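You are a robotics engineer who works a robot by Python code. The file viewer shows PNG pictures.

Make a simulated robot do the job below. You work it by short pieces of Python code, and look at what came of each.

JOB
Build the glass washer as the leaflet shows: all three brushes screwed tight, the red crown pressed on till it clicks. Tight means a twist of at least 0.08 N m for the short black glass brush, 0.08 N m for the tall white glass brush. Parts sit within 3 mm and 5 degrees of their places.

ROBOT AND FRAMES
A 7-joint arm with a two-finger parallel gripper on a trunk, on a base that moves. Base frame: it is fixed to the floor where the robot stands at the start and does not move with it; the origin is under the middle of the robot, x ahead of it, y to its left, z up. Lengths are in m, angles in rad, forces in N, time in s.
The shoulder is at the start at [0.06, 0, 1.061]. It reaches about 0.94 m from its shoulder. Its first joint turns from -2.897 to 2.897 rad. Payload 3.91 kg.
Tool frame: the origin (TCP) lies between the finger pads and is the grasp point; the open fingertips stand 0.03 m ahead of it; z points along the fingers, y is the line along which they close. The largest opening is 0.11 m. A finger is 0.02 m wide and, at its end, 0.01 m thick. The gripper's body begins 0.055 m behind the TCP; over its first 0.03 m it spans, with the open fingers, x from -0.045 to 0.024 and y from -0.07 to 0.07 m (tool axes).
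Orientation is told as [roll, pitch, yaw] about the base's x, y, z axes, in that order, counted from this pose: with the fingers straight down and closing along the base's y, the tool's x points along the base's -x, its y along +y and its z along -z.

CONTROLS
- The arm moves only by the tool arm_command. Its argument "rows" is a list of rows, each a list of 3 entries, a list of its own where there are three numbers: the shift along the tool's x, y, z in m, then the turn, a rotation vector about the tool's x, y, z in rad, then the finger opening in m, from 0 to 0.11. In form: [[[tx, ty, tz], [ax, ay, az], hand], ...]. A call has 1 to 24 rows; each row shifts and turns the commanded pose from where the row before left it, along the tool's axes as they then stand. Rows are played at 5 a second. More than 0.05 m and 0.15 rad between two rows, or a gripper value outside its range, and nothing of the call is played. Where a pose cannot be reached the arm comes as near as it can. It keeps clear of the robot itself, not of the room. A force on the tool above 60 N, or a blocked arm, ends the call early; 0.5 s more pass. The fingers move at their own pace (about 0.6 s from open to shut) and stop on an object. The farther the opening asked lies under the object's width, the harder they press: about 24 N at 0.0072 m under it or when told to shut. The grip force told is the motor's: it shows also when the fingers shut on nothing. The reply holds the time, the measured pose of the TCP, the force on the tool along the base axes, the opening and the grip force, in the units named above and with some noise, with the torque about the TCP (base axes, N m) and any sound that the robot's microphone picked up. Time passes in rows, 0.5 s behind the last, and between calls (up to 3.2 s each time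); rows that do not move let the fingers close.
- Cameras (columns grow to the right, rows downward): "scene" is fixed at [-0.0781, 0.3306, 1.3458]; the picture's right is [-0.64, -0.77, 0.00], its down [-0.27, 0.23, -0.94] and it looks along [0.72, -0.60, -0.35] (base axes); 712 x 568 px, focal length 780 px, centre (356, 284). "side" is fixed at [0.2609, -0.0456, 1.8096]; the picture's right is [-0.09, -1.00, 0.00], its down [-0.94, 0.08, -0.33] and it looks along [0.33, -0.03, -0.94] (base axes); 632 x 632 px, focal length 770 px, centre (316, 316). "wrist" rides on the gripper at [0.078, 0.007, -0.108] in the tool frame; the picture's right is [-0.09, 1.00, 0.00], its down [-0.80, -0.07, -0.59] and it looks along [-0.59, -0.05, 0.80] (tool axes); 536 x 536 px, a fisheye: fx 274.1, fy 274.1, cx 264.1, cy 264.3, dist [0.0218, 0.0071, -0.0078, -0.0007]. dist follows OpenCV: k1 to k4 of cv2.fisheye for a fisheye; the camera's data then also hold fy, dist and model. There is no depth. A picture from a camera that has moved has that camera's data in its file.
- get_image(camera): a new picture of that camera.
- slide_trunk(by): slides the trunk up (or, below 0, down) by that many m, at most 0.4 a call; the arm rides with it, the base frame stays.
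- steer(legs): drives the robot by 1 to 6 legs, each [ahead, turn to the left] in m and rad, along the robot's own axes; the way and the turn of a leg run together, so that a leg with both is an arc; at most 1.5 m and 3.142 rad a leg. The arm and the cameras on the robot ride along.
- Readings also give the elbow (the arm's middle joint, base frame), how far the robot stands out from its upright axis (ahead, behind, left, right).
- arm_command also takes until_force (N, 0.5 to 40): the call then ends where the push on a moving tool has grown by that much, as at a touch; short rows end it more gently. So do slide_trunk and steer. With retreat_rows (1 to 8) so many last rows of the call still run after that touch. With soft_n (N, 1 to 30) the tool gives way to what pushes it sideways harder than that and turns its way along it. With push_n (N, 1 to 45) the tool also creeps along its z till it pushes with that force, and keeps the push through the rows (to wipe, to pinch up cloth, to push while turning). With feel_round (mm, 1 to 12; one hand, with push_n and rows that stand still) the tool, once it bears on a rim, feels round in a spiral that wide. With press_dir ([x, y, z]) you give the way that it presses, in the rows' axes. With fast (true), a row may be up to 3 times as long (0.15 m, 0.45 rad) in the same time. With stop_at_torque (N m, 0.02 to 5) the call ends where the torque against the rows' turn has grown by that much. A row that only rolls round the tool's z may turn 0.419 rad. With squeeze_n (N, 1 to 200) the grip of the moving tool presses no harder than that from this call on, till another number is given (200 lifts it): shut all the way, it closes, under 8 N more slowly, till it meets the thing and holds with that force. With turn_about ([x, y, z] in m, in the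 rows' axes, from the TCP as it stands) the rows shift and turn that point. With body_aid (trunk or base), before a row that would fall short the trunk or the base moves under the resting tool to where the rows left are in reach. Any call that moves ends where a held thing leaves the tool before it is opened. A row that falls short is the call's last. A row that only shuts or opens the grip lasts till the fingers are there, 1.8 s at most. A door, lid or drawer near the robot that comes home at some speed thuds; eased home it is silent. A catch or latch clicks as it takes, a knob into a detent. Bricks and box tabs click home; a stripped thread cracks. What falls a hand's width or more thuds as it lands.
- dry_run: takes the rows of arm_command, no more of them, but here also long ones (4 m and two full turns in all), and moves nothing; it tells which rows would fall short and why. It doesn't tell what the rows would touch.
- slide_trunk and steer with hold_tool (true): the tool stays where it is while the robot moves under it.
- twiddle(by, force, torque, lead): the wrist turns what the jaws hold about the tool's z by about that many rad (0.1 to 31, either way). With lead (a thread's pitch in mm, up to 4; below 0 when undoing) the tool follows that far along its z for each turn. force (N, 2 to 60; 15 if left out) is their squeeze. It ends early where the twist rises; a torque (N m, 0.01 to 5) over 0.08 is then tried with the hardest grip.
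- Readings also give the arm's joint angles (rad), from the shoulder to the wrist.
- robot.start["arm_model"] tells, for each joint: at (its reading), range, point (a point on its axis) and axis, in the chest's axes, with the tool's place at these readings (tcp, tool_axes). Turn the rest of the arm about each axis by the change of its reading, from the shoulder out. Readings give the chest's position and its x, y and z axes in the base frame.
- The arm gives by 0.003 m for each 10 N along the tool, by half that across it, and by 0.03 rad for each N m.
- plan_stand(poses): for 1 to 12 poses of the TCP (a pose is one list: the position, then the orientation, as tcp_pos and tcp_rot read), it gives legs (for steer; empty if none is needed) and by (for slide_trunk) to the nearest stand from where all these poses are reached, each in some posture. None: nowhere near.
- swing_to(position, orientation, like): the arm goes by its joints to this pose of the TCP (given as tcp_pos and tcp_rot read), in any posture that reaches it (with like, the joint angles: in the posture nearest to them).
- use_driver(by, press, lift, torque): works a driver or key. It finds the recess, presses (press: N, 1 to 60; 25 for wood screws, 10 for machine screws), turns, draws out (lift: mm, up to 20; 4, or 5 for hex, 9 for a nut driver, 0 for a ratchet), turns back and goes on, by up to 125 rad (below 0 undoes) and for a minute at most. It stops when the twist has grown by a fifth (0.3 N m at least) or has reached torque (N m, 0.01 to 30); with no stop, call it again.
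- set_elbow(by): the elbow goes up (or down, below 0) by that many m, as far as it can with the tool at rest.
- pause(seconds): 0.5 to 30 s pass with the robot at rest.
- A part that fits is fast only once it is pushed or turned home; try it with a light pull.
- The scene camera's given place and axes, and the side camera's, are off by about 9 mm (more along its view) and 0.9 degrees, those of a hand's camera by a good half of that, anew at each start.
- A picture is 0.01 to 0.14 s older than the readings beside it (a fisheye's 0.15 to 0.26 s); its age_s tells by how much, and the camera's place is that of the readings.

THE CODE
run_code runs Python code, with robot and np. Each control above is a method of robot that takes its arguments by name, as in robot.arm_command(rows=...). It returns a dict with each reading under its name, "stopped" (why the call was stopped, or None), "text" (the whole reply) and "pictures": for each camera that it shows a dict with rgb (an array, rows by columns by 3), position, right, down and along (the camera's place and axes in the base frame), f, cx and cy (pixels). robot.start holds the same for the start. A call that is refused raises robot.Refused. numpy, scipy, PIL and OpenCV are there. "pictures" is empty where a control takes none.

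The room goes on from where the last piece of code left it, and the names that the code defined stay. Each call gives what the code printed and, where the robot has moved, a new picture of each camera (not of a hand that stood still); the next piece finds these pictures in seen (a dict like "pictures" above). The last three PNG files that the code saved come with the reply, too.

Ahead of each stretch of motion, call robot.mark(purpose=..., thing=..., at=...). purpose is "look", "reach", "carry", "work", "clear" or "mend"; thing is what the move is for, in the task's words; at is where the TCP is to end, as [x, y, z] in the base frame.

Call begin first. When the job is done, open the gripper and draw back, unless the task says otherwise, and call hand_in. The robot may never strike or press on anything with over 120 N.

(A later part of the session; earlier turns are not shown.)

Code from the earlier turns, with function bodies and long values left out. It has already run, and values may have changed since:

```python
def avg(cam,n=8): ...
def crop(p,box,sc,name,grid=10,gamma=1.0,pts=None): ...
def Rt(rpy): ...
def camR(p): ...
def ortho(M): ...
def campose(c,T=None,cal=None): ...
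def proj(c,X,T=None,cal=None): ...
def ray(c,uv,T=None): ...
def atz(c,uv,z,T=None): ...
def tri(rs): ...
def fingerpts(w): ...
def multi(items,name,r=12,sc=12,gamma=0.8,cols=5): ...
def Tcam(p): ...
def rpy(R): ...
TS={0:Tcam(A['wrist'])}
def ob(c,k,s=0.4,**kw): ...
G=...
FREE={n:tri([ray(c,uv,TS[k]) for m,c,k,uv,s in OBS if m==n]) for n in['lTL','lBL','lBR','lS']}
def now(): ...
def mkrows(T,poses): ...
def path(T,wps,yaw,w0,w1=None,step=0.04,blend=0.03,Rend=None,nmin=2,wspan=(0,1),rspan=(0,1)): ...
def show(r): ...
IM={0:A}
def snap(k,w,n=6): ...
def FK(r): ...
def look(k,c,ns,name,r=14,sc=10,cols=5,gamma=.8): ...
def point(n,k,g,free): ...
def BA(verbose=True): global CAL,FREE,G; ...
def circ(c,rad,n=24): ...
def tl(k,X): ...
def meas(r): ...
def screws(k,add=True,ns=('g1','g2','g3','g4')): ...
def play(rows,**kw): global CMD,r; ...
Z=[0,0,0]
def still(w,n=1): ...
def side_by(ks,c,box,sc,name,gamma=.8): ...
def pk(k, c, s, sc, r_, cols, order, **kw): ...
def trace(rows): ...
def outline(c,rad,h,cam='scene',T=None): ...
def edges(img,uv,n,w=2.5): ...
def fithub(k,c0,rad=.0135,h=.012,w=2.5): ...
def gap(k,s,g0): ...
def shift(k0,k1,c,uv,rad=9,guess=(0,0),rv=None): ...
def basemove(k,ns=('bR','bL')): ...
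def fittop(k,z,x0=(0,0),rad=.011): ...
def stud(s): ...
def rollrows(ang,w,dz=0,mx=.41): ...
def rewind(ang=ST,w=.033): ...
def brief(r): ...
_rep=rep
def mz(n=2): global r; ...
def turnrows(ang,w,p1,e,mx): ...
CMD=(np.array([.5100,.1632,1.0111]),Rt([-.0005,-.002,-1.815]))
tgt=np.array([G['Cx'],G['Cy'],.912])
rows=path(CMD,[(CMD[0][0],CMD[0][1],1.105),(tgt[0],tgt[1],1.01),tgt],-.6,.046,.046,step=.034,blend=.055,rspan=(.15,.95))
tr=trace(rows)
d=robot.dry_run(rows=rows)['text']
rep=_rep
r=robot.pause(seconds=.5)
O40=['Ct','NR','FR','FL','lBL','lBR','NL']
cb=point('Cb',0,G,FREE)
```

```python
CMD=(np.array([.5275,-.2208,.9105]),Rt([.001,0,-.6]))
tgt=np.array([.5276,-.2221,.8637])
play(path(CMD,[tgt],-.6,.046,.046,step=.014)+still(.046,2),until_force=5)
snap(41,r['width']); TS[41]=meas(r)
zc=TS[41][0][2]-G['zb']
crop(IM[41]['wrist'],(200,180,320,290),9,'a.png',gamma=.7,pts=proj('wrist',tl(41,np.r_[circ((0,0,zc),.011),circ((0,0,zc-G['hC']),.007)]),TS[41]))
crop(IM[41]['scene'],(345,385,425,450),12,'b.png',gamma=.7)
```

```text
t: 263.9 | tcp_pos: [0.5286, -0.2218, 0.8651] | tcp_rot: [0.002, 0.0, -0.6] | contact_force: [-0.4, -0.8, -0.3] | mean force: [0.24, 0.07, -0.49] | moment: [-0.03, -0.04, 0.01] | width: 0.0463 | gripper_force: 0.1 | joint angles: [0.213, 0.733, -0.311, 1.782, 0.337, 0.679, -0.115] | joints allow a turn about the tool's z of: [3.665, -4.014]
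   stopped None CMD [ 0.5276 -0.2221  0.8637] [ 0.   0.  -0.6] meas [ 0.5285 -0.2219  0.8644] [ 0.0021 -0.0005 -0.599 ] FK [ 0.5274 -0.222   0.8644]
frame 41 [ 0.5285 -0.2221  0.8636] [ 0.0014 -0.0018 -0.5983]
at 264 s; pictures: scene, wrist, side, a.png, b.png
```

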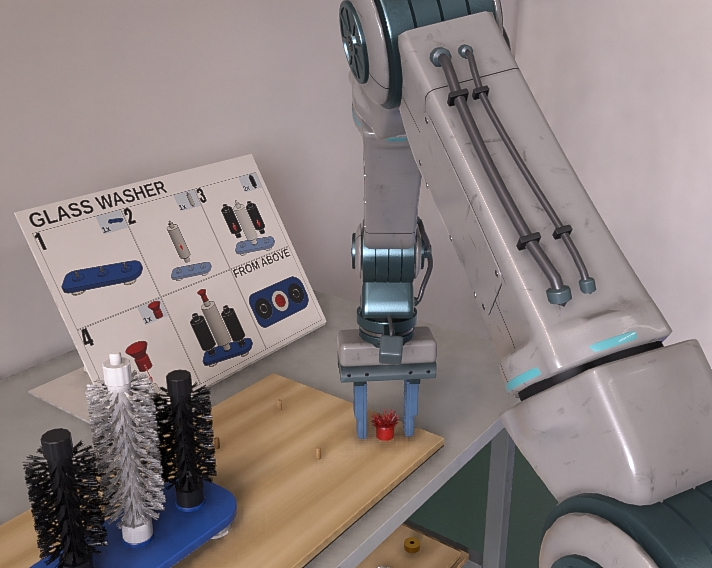

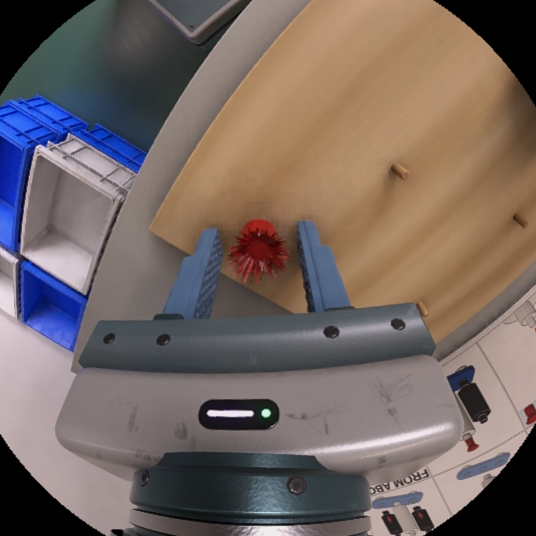

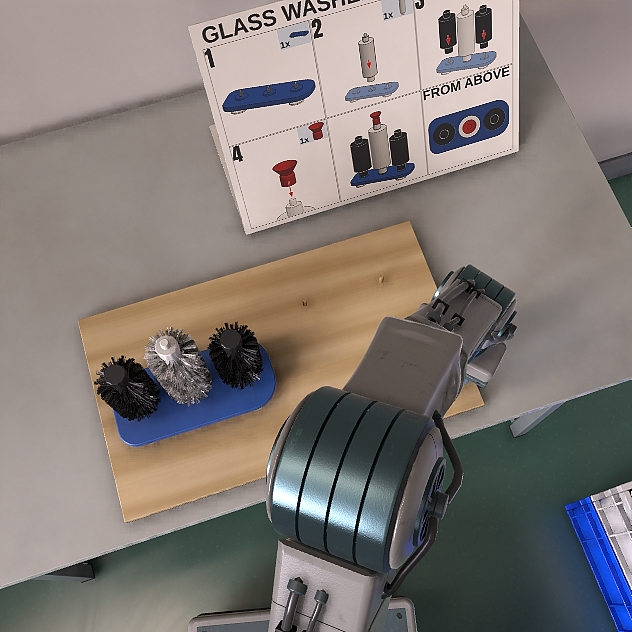

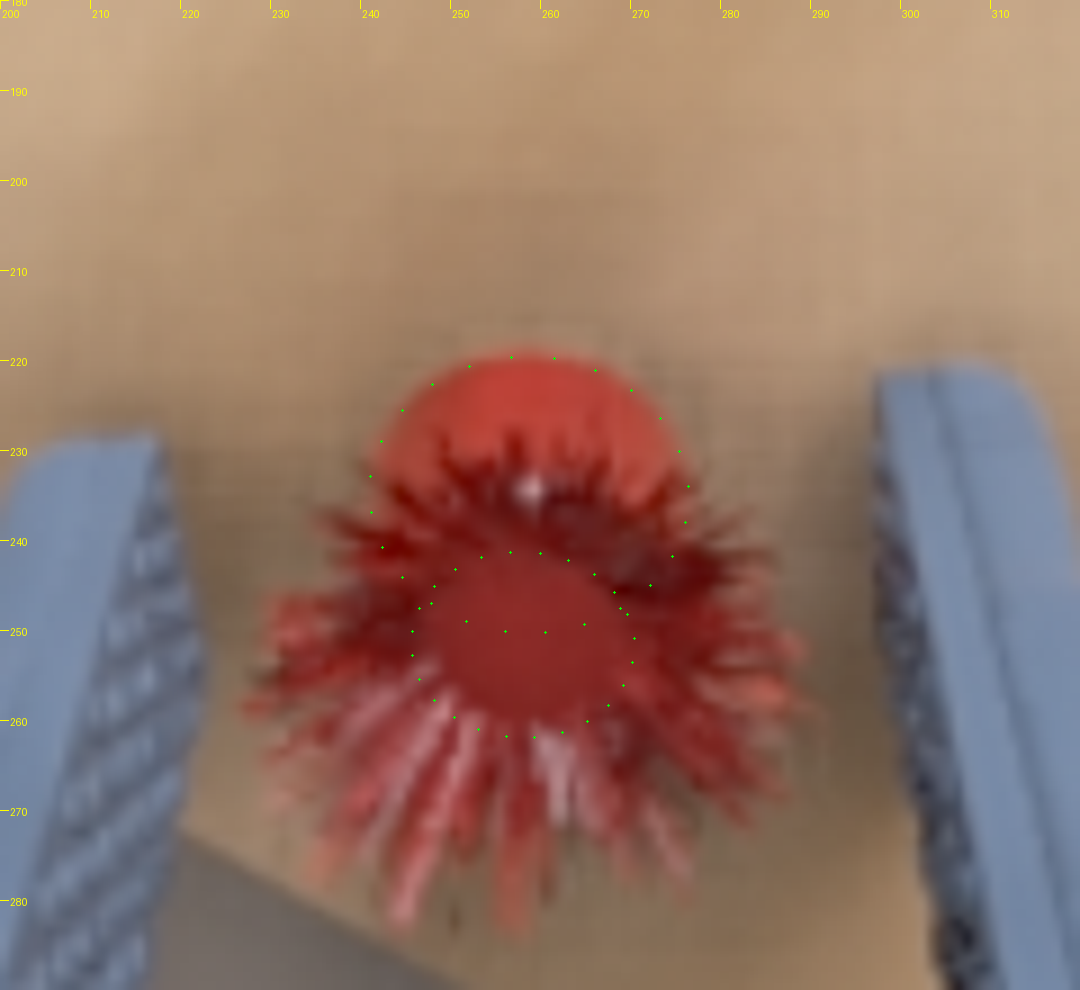

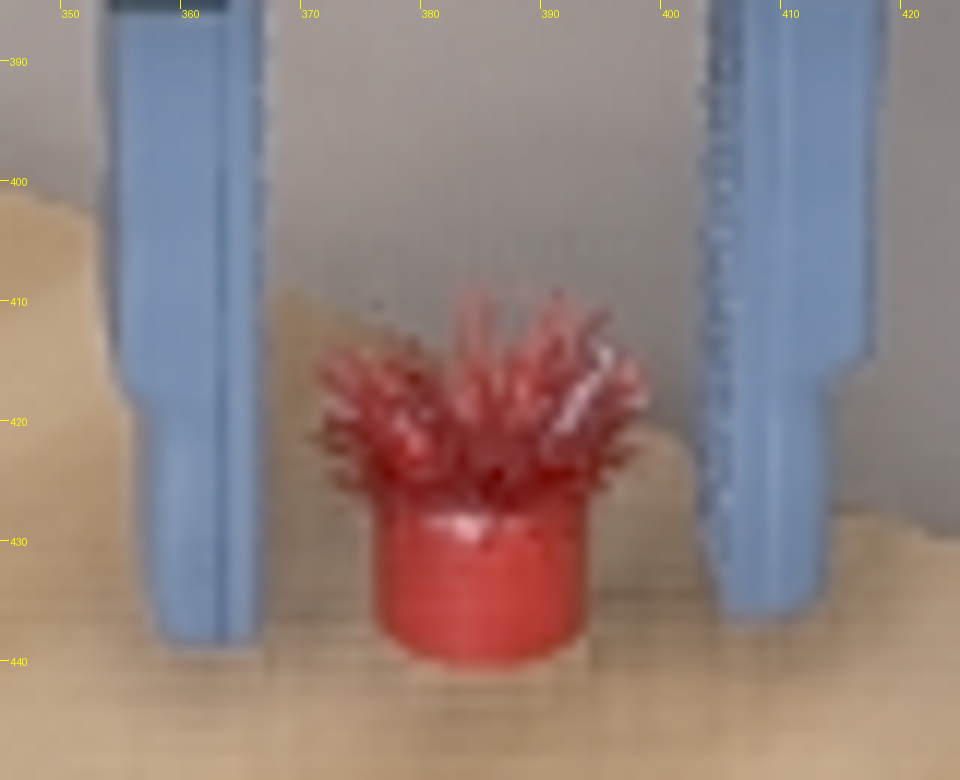

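```python
play(still(.036)+still(0,4),squeeze_n=200)
snap(42,r['width']); TS[42]=meas(r)
crop(IM[42]['wrist'],(200,180,320,290),9,'a.png',gamma=.7,pts=proj('wrist',tl(42,np.r_[circ((0,0,zc),.011),circ((0,0,zc-G['hC']),.007)]),TS[42]))
crop(IM[42]['scene'],(345,385,425,450),12,'b.png',gamma=.7)
print(shift(41,42,'wrist',(258,232),12))
```

```text
t: 265.4 | tcp_pos: [0.5287, -0.2217, 0.8653] | tcp_rot: [0.002, 0.0, -0.6] | contact_force: [-0.2, -0.2, 0.4] | mean force: [-0.11, 0.0, 0.73] | moment: [-0.03, -0.01, 0.0] | width: 0.0269 | gripper_force: 24.0 | joint angles: [0.213, 0.733, -0.312, 1.782, 0.337, 0.679, -0.115] | joints allow a turn about the tool's z of: [3.665, -4.014]
   stopped None CMD [ 0.5276 -0.2221  0.8637] [ 0.   0.  -0.6] meas [ 0.5286 -0.2219  0.8646] [ 0.002  -0.0005 -0.5993] FK [ 0.5271 -0.2225  0.8646]
frame 42 [ 0.5286 -0.2221  0.8638] [ 0.0015 -0.0017 -0.5983]
(array([-0.0717, -0.0161]), np.float64(0.8990310540918288))
at 265 s; pictures: scene, wrist, side, a.png, b.png
```

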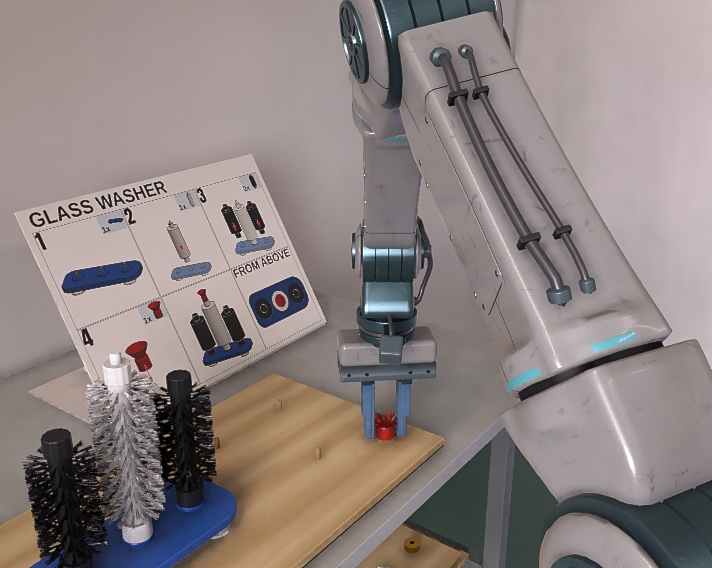

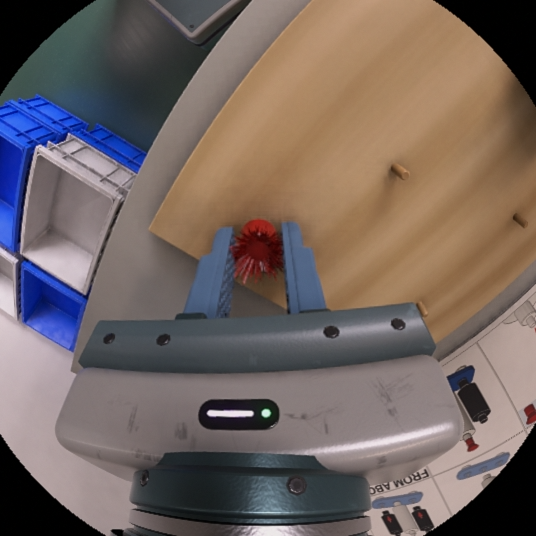

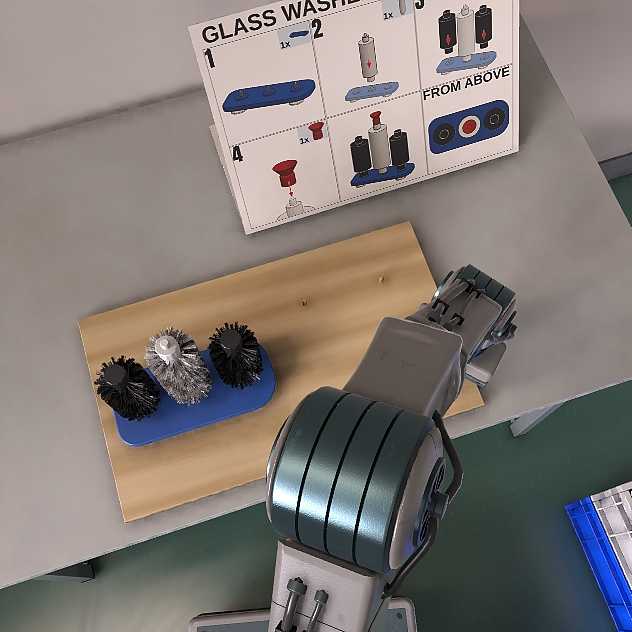

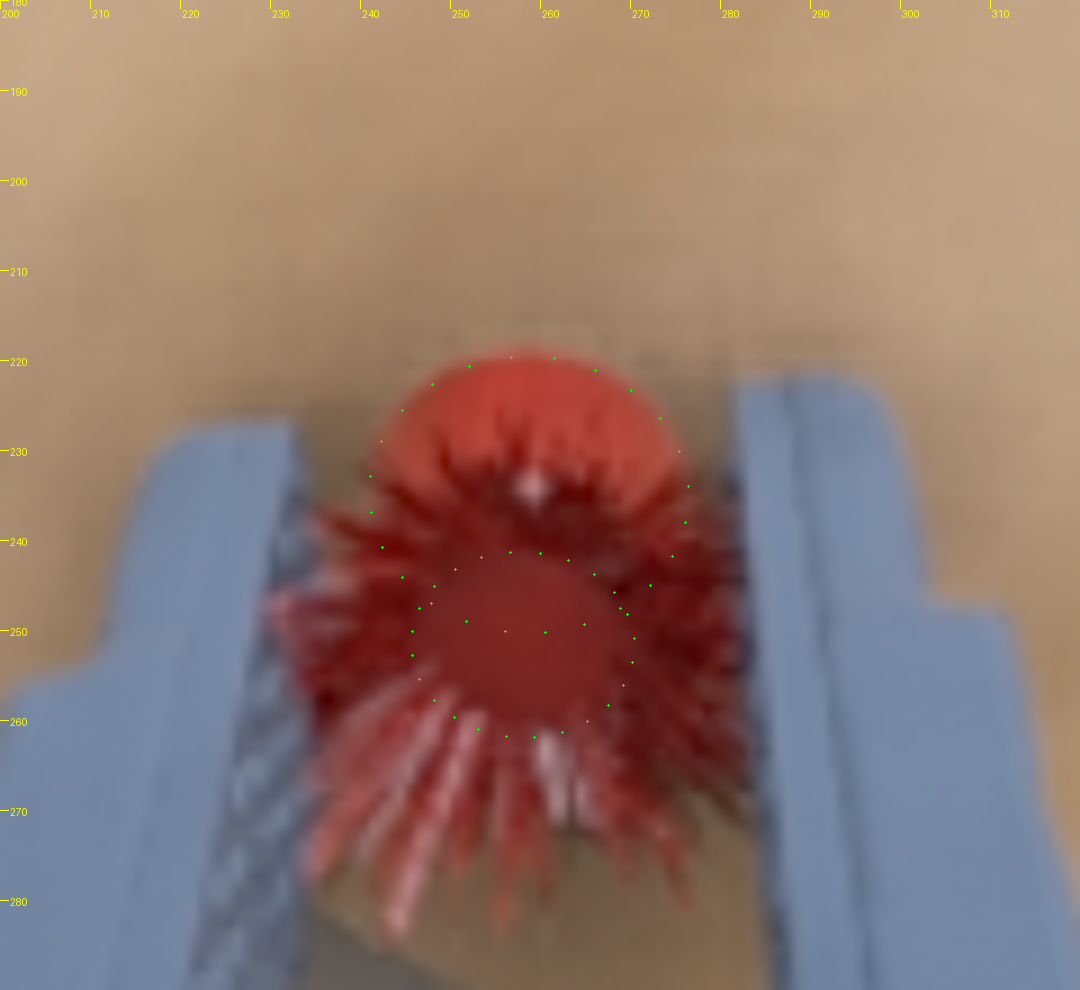

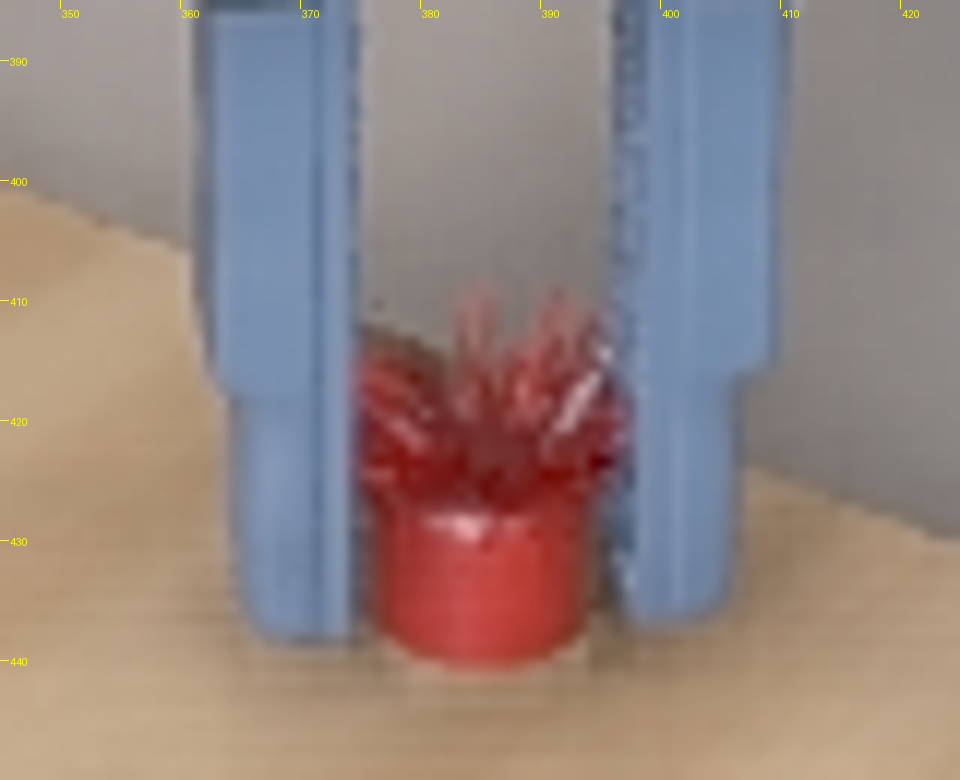

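```python
LC=0.8644-G['zb']; rep=brief
robot.mark(purpose='carry',thing='red crown',at=[0.525,0.099,1.08])
play([[[0,0,-d],Z,0] for d in(.001,.003,.005,.006)])
snap(43,r['width']); d,q=shift(42,43,'wrist',(258,240),20); print('slip',d,q)
assert .02<r['width']<.03 and np.abs(d).max()<1.5 and not r['stopped']
tgt=np.array([.5248,.0988,1.0475+.007+LC])
rows=path(CMD,[(CMD[0][0],CMD[0][1],1.0),(.526,-.06,1.115),(tgt[0],tgt[1],1.12),tgt],-.45,0,step=.032,blend=.06,rspan=(.15,.9))
tr=trace(rows); print(len(rows),tr[-11:]); d=robot.dry_run(rows=rows)['text']; print(d); assert d.startswith('every')
play(rows); rep=_rep
r=robot.pause(seconds=.5); rep(r)
snap(44,r['width']); TS[44]=meas(r); print('slip',shift(42,44,'wrist',(258,245),16))
crop(IM[44]['wrist'],(205,180,315,290),10,'a.png',gamma=.8,pts=proj('wrist',tl(44,np.r_[circ((0.0006,0,LC),.011),circ((0.0006,0,TS[44][0][2]-1.038),.0112)]),TS[44]))
crop(IM[44]['scene'],(75,300,155,395),12,'b.png',gamma=.8,pts=proj('scene',tl(44,np.r_[circ((0.0006,0,LC),.011),circ((0.0006,0,TS[44][0][2]-1.038),.0112)])))
```

```text
t 266.6 F [0.3, -0.4, 0.5] M [-0.01, 0.01, 0.01] w 0.0269 23.7 yaw [0.002, 0.0, -0.6] [0.528, -0.2227, 0.8815] None []
frame 43 [ 0.5269 -0.2236  0.8807] [ 0.0039 -0.0012 -0.5979]
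slip [-0.0464 -0.0153] 0.9535659231764149
21 [[ 0.5264 -0.1032  1.0842]
 [ 0.5262 -0.0763  1.0992]
 [ 0.5259 -0.0474  1.1098]
 [ 0.5257 -0.0172  1.1156]
 [ 0.5254  0.0135  1.1173]
 [ 0.5252  0.0441  1.1182]
 [ 0.525   0.0704  1.1169]
 [ 0.5249  0.0899  1.1114]
 [ 0.5248  0.0986  1.1003]
 [ 0.5248  0.0988  1.0916]
 [ 0.5248  0.0988  1.0887]]
every row is in reach
t 271.2 F [0.7, 0.1, 0.5] M [0.0, 0.01, -0.05] w 0.0269 24.2 yaw [0.001, 0.002, -0.449] [0.5261, 0.0994, 1.0888] None []
t: 271.7 | tcp_pos: [0.5261, 0.0993, 1.0889] | tcp_rot: [0.001, 0.002, -0.449] | contact_force: [0.4, 0.6, 0.7] | mean force: [-0.13, -0.23, -0.03] | moment: [-0.01, -0.01, -0.04] | width: 0.0269 | gripper_force: 23.8 | joint angles: [-0.379, 0.298, -0.211, 1.735, 0.072, 1.117, 0.597]
   stopped None CMD [0.5248 0.0988 1.0887] [ 0.    0.   -0.45] meas [0.5263 0.0984 1.089 ] [ 0.0017  0.0018 -0.4498] FK [0.5252 0.0988 1.0887]
frame 44 [0.5266 0.0975 1.0891] [ 0.0023  0.0007 -0.4486]
slip (array([-0.0376, -0.0264]), np.float64(0.8769486591703326))
at 272 s; pictures: scene, wrist, side, a.png, b.png
```

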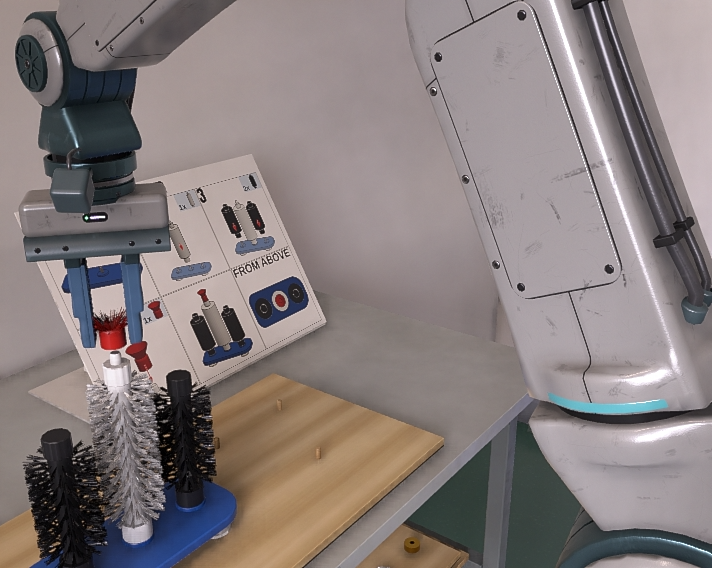

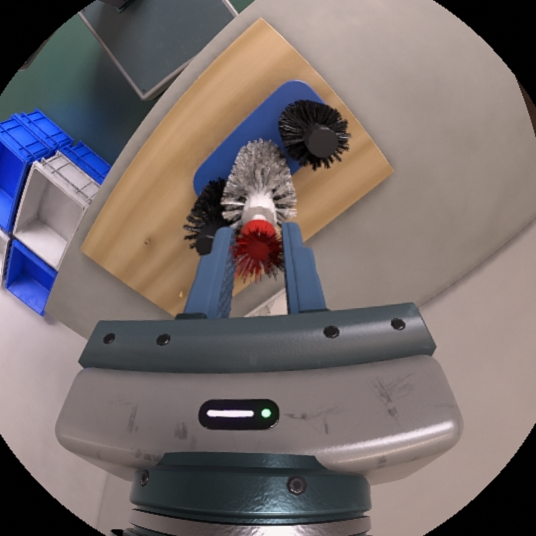

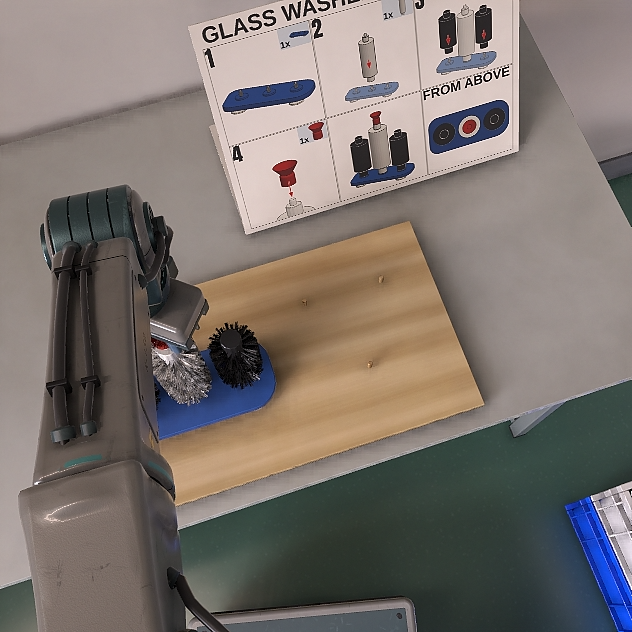

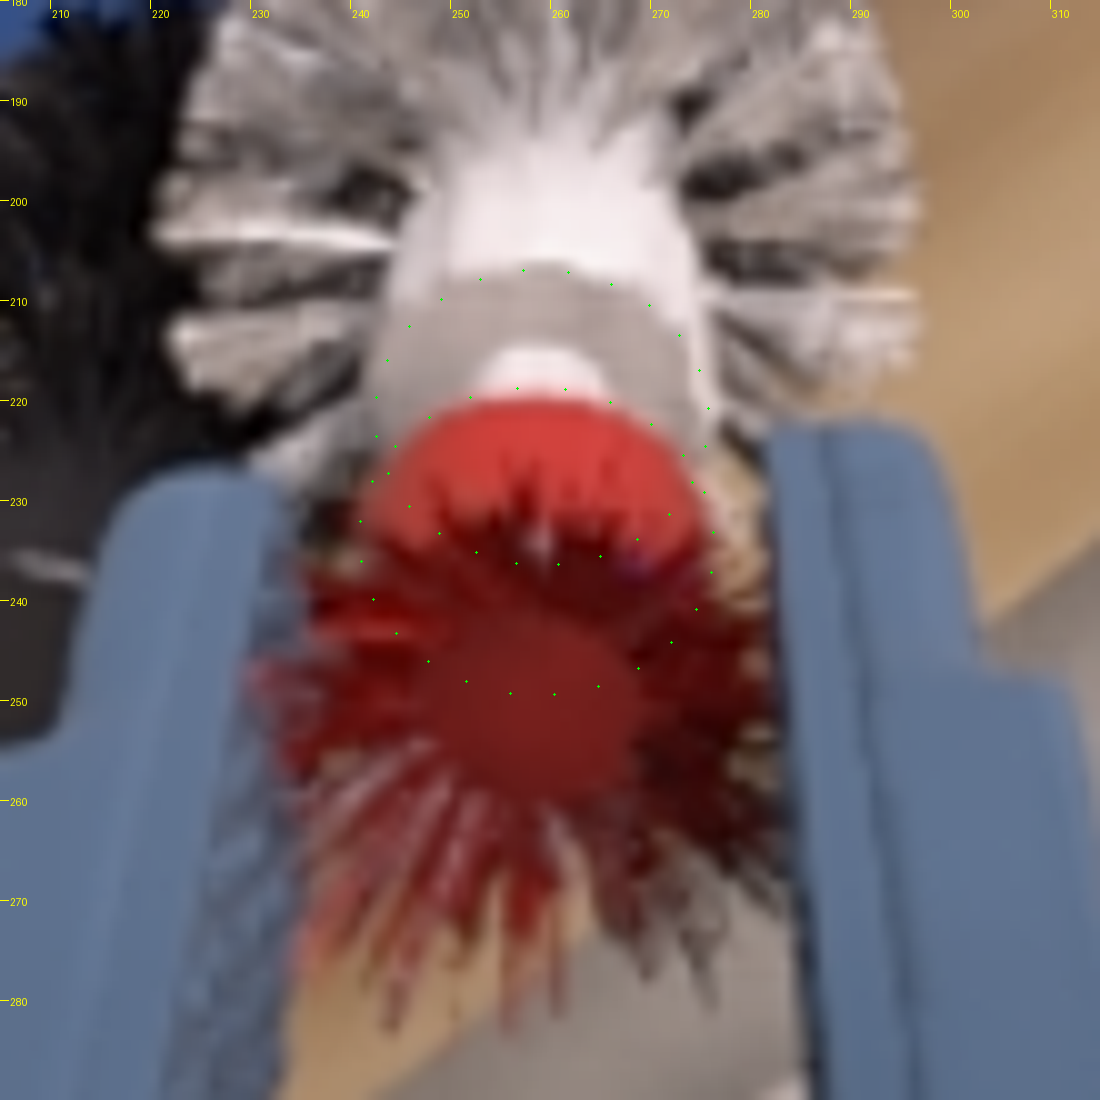

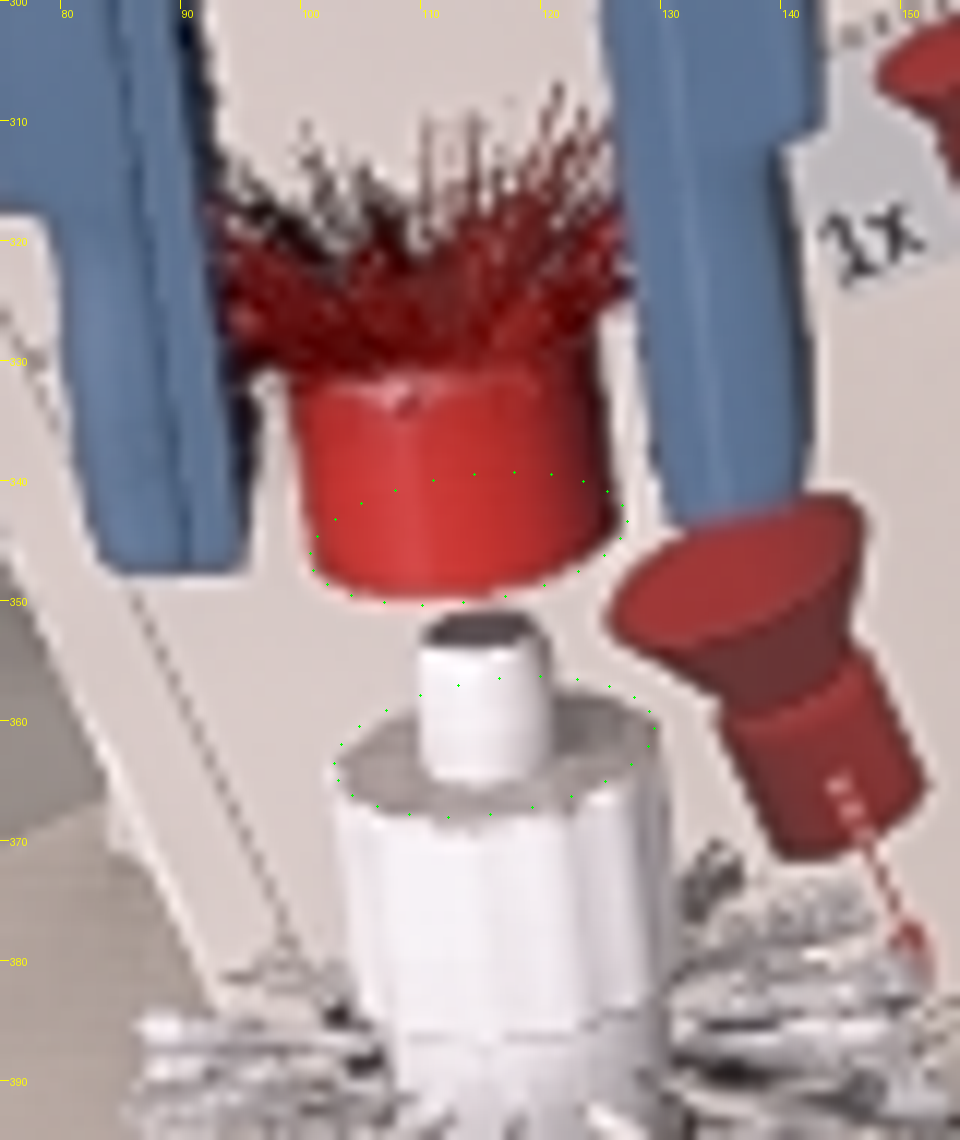

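```python
p0=CMD[0]+CMD[1]@np.array([.0008,0,0]); Rk=CMD[1]
play(mkrows(CMD,[(p0-[0,0,d],CMD[1],0) for d in [.002,.004,.006,.007,.008,.009,.010,.011,.012,.013,.014,.015,.016,.017,.018]]),until_force=4)
if r['stopped']: CMD=(np.array([p0[0],p0[1],meas(r)[0][2]]),Rk)
snap(45,r['width']); TS[45]=meas(r); print('gap',TS[45][0][2]-LC-1.0378,'slip',shift(44,45,'wrist',(258,245),16))
side_by([44,45],'scene',(85,305,145,390),11,'a.png')
side_by([44,45],'wrist',(215,190,305,285),7,'b.png')
```

```text
t: 275.5 | tcp_pos: [0.5259, 0.099, 1.073] | tcp_rot: [0.001, 0.002, -0.449] | contact_force: [2.1, 1.3, -1.6] | moment: [0.04, -0.02, -0.03] | width: 0.0269 | gripper_force: 24.4 | joint angles: [-0.377, 0.311, -0.208, 1.766, 0.075, 1.072, 0.593] | joints allow a turn about the tool's z of: [3.316, -3.84] | heard: snap | stopped in row 15: the force on the tool changed by as much as was asked; the commanded pose now lies on the row's line, as far along as the tool got
   stopped stopped in row 15: the force on the tool changed by as much as was asked; the commanded pose now lies on the row's line, as far along as the tool got CMD [0.5241 0.0991 1.0707] [ 0.    0.   -0.45] meas [0.5261 0.0996 1.0724] [ 0.002   0.0016 -0.4493] FK [0.5247 0.0988 1.0722]
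frame 45 [0.5264 0.1001 1.0718] [ 0.003   0.0011 -0.4486]
gap 0.00036878756993696804 slip (array([-0.0296,  0.0206]), np.float64(0.97869119209347))
at 276 s; pictures: scene, wrist, side, a.png, b.png
```

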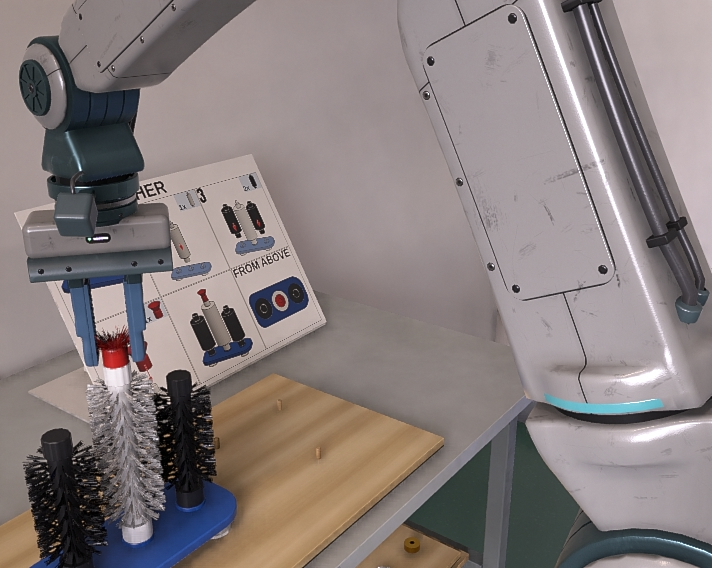

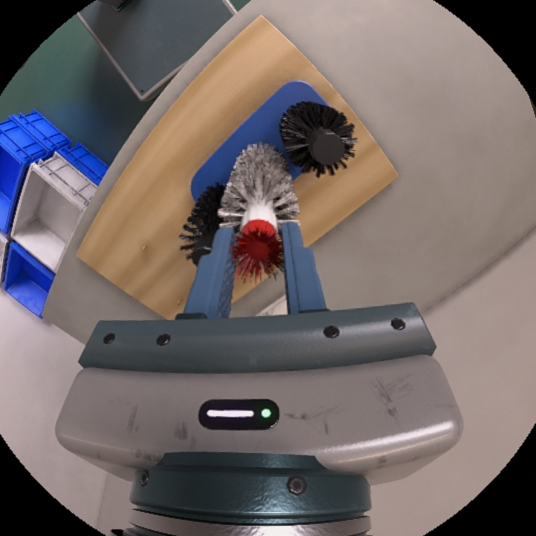

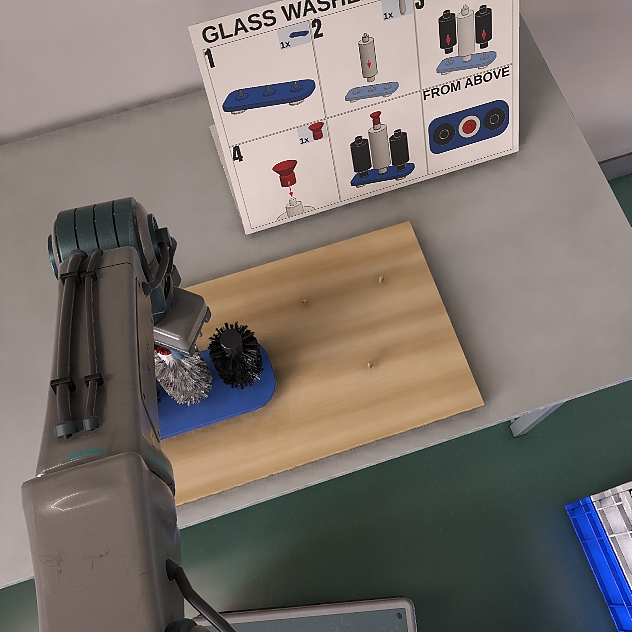

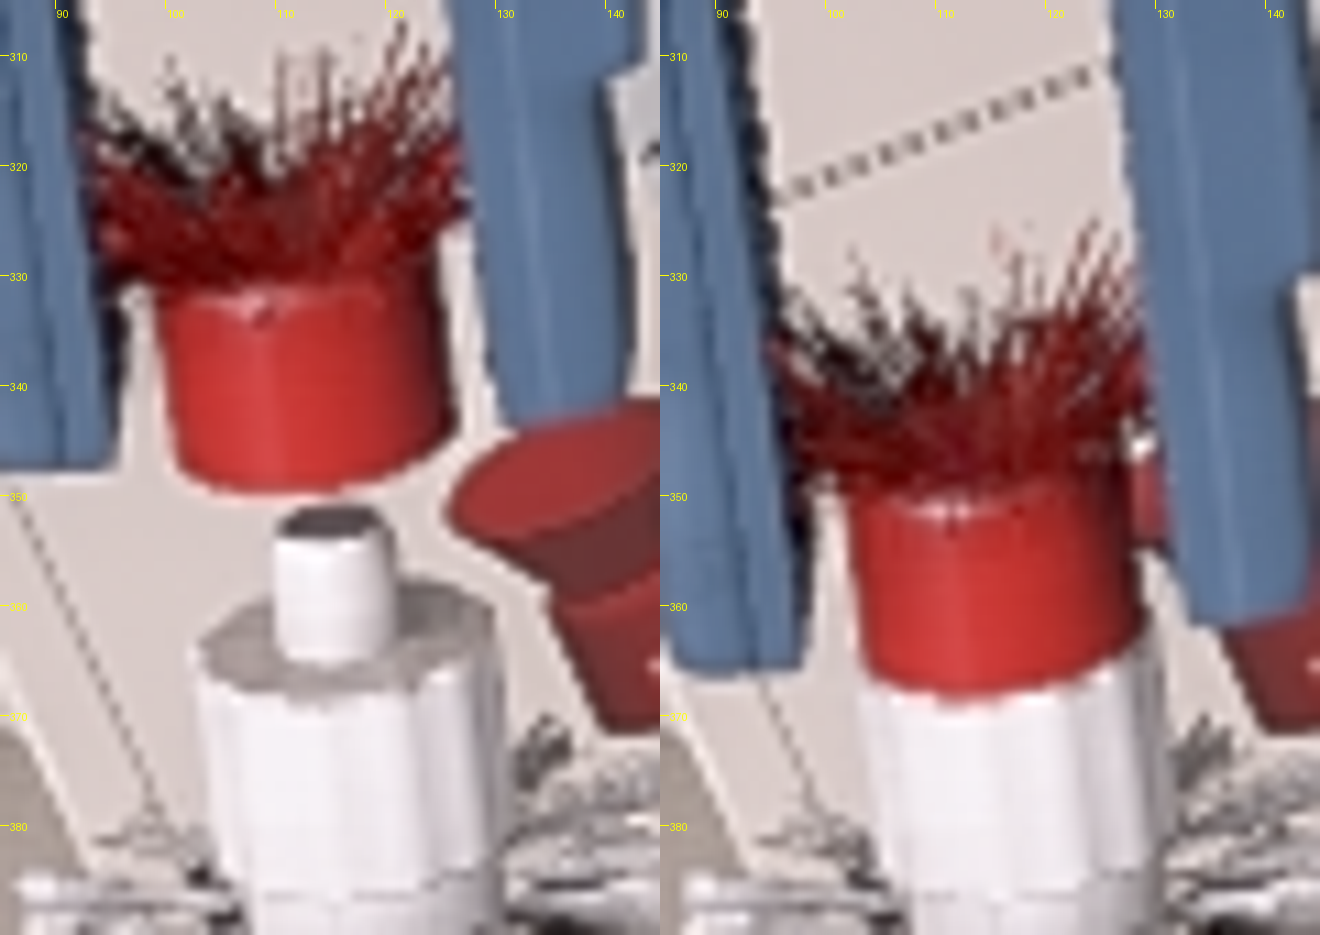

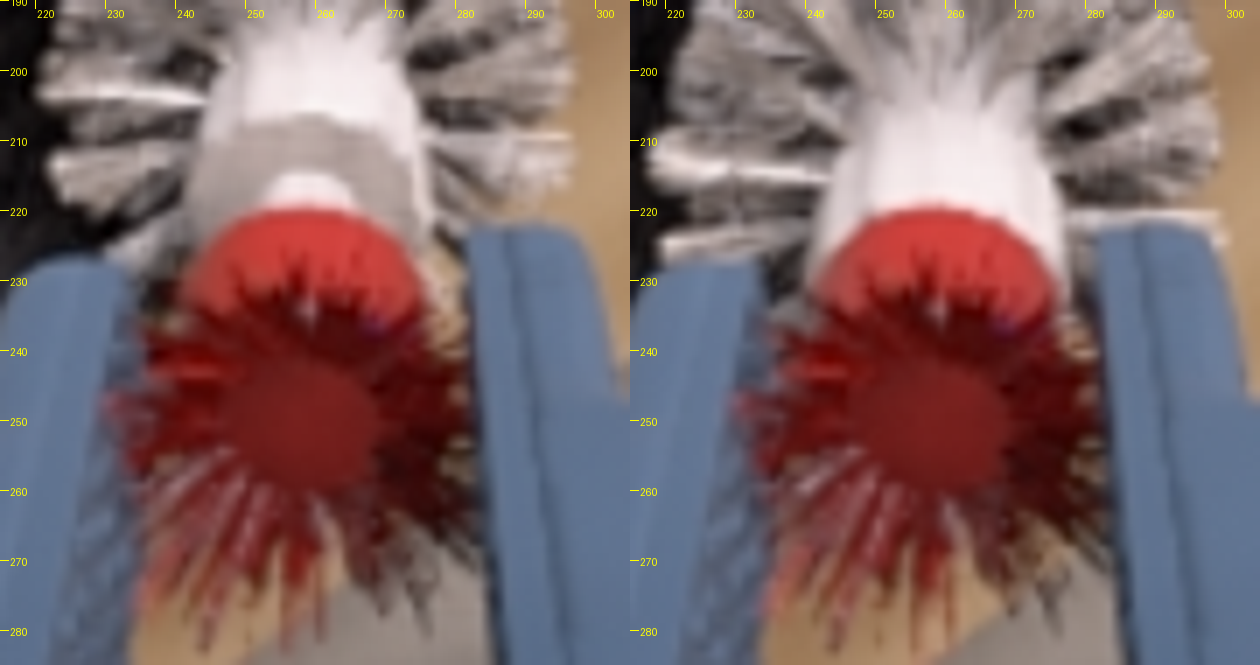

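```python
robot.mark(purpose='work',thing='red crown',at=[0.525,0.099,1.072])
play([[[0,0,.0008],Z,0]]*4+still(0,3))
play([[[0,0,-.0008],Z,0]]*4+still(0,5))
snap(46,r['width']); TS[46]=meas(r)
print('slip',shift(45,46,'wrist',(258,245),16),'crown',shift(45,46,'scene',(115,360),10),'collar',shift(45,46,'scene',(117,385),10))
side_by([45,46],'scene',(85,305,145,390),9,'a.png')
```

```text
t: 277.1 | tcp_pos: [0.5259, 0.0989, 1.0729] | tcp_rot: [0.002, 0.0, -0.449] | contact_force: [1.7, 1.8, 5.0] | mean force: [2.04, 1.77, 4.62] | moment: [0.02, 0.0, -0.01] | width: 0.0269 | gripper_force: 24.0 | joint angles: [-0.377, 0.312, -0.208, 1.768, 0.077, 1.068, 0.593] | joints allow a turn about the tool's z of: [3.316, -3.84]
   stopped None CMD [0.5241 0.0991 1.0692] [ 0.    0.   -0.45] meas [0.5257 0.0988 1.0723] [ 0.0032 -0.0001 -0.4497] FK [0.5245 0.0992 1.0713]
t: 278.9 | tcp_pos: [0.5258, 0.0988, 1.073] | tcp_rot: [0.002, 0.002, -0.449] | contact_force: [1.5, 1.5, -1.9] | mean force: [2.05, 1.75, -2.04] | moment: [0.01, -0.01, -0.01] | width: 0.0269 | gripper_force: 23.9 | joint angles: [-0.377, 0.311, -0.208, 1.768, 0.077, 1.07, 0.592] | joints allow a turn about the tool's z of: [3.316, -3.84]
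   stopped None CMD [0.5241 0.0991 1.0724] [ 0.    0.   -0.45] meas [0.5257 0.0988 1.0724] [ 0.0029  0.0014 -0.4494] FK [0.5245 0.0992 1.0715]
frame 46 [0.5255 0.0988 1.0717] [ 0.0035 -0.0003 -0.4487]
slip (array([ 0.0208, -0.0082]), np.float64(0.993091553816565)) crown (array([ 0.1865, -0.0442]), np.float64(0.9916770559997227)) collar (array([ 0.2695, -0.1342]), np.float64(0.9236967696883245))
at 279 s; pictures: scene, wrist, side, a.png
```

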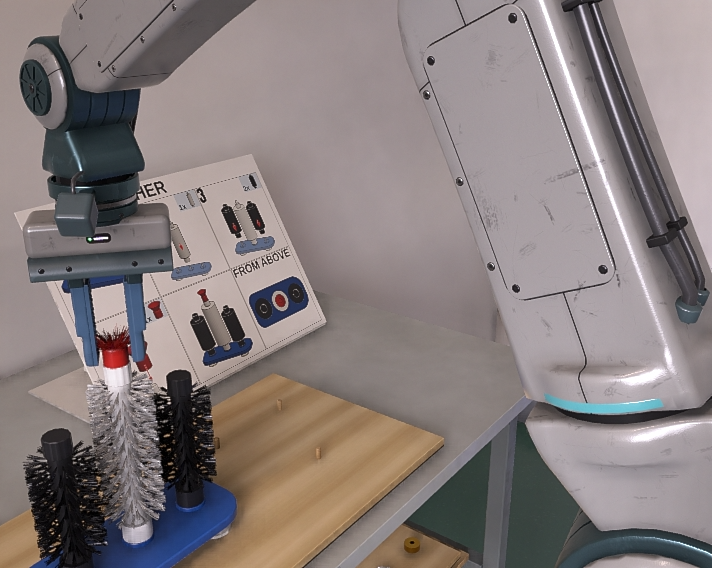

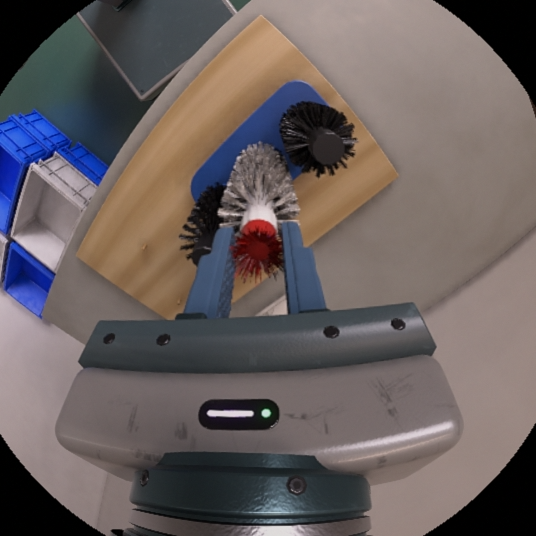

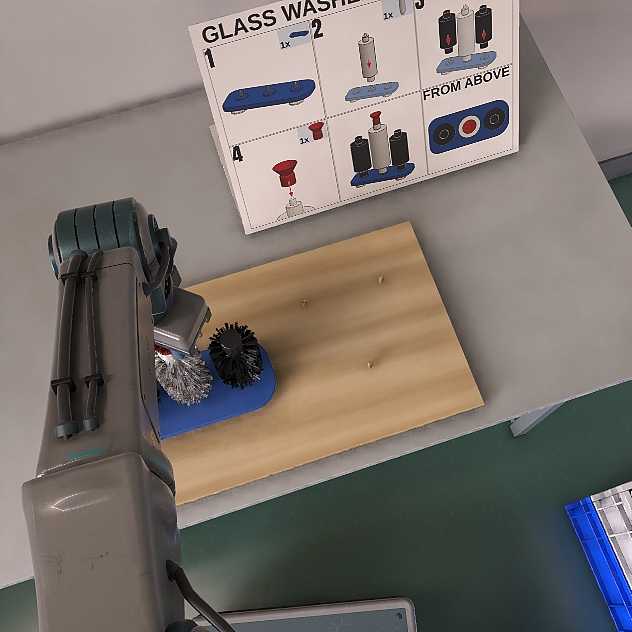

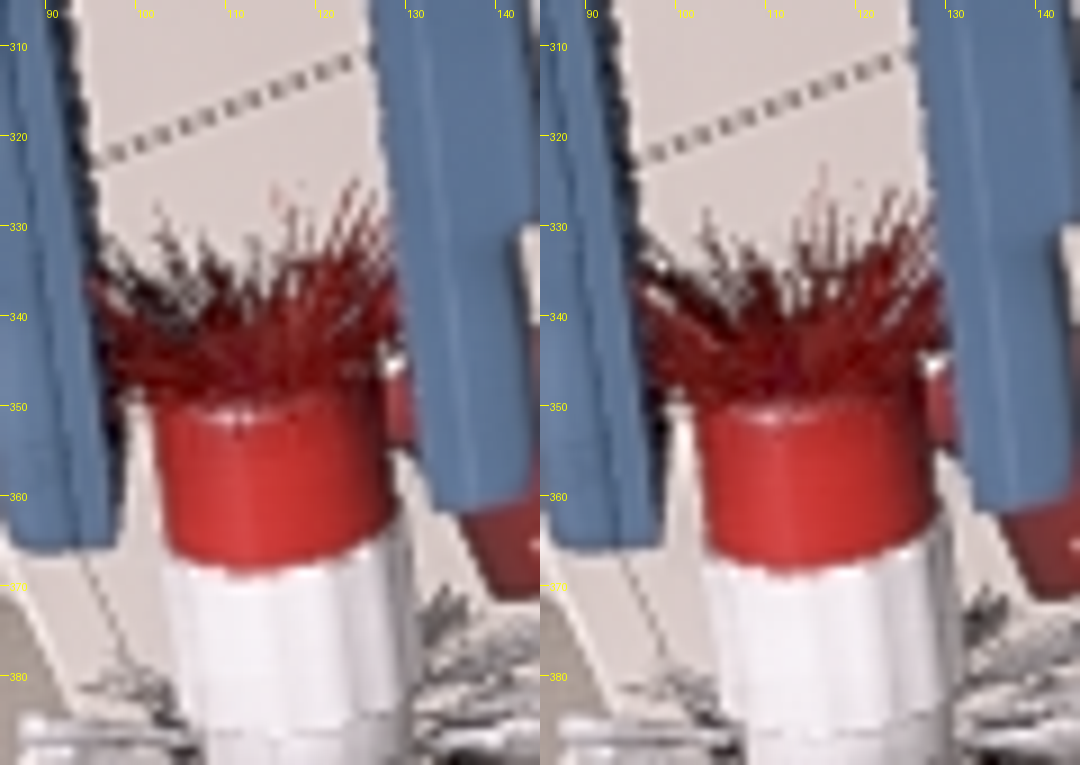

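```python
robot.mark(purpose='clear',thing='red crown',at=[0.47,-0.04,1.18])
rep=brief
play(still(.06,1))
play(path(CMD,[(CMD[0][0],CMD[0][1],1.17),(.47,-.04,1.18)],-.45,.06,.06,step=.03,blend=.05)+still(.06,2))
snap(47,r['width'])
crop(IM[47]['scene'],(10,310,260,568),5,'a.png',gamma=.8)
crop(IM[47]['side'],(85,300,295,460),6,'b.png',gamma=.8)
for n,a,b in[('black right',(230.6,339.2),(178.8,374.7)),('black left',(114.2,374.6),(55.5,436))]:
    print(n,tri([ray('side',a),ray('scene',b)]),'seated z',G['zb']+G['hboss']+G['hB'])
print('leaflet',shift(0,47,'scene',(130,195),15),'board',shift(0,47,'scene',(436,438),8),'base',shift(0,47,'side',(128,438),9))
```

```text
t 279.5 F [0.2, 0.9, 0.5] M [-0.01, -0.01, 0.01] w 0.0602 0.1 yaw [0.001, 0.002, -0.449] [0.5247, 0.0978, 1.0731] None []
t 282.2 F [0.9, 0.5, 0.9] M [0.02, 0.01, -0.02] w 0.0602 0.1 yaw [0.002, 0.002, -0.449] [0.4705, -0.0413, 1.1801] None []
frame 47 [ 0.4712 -0.0414  1.1816] [ 0.0044  0.001  -0.4494]
black right [0.5384 0.0349 0.9985] seated z 0.9973251768422492
black left [0.509  0.1639 0.9977] seated z 0.9973251768422492
leaflet (array([0.0008, 0.0012]), np.float64(0.9999685416053335)) board (array([0.0417, 0.031 ]), np.float64(0.99315446854201)) base (array([ 1.062 , -0.9262]), np.float64(0.9911259290882809))
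at 282 s; pictures: scene, wrist, side, a.png, b.png
```

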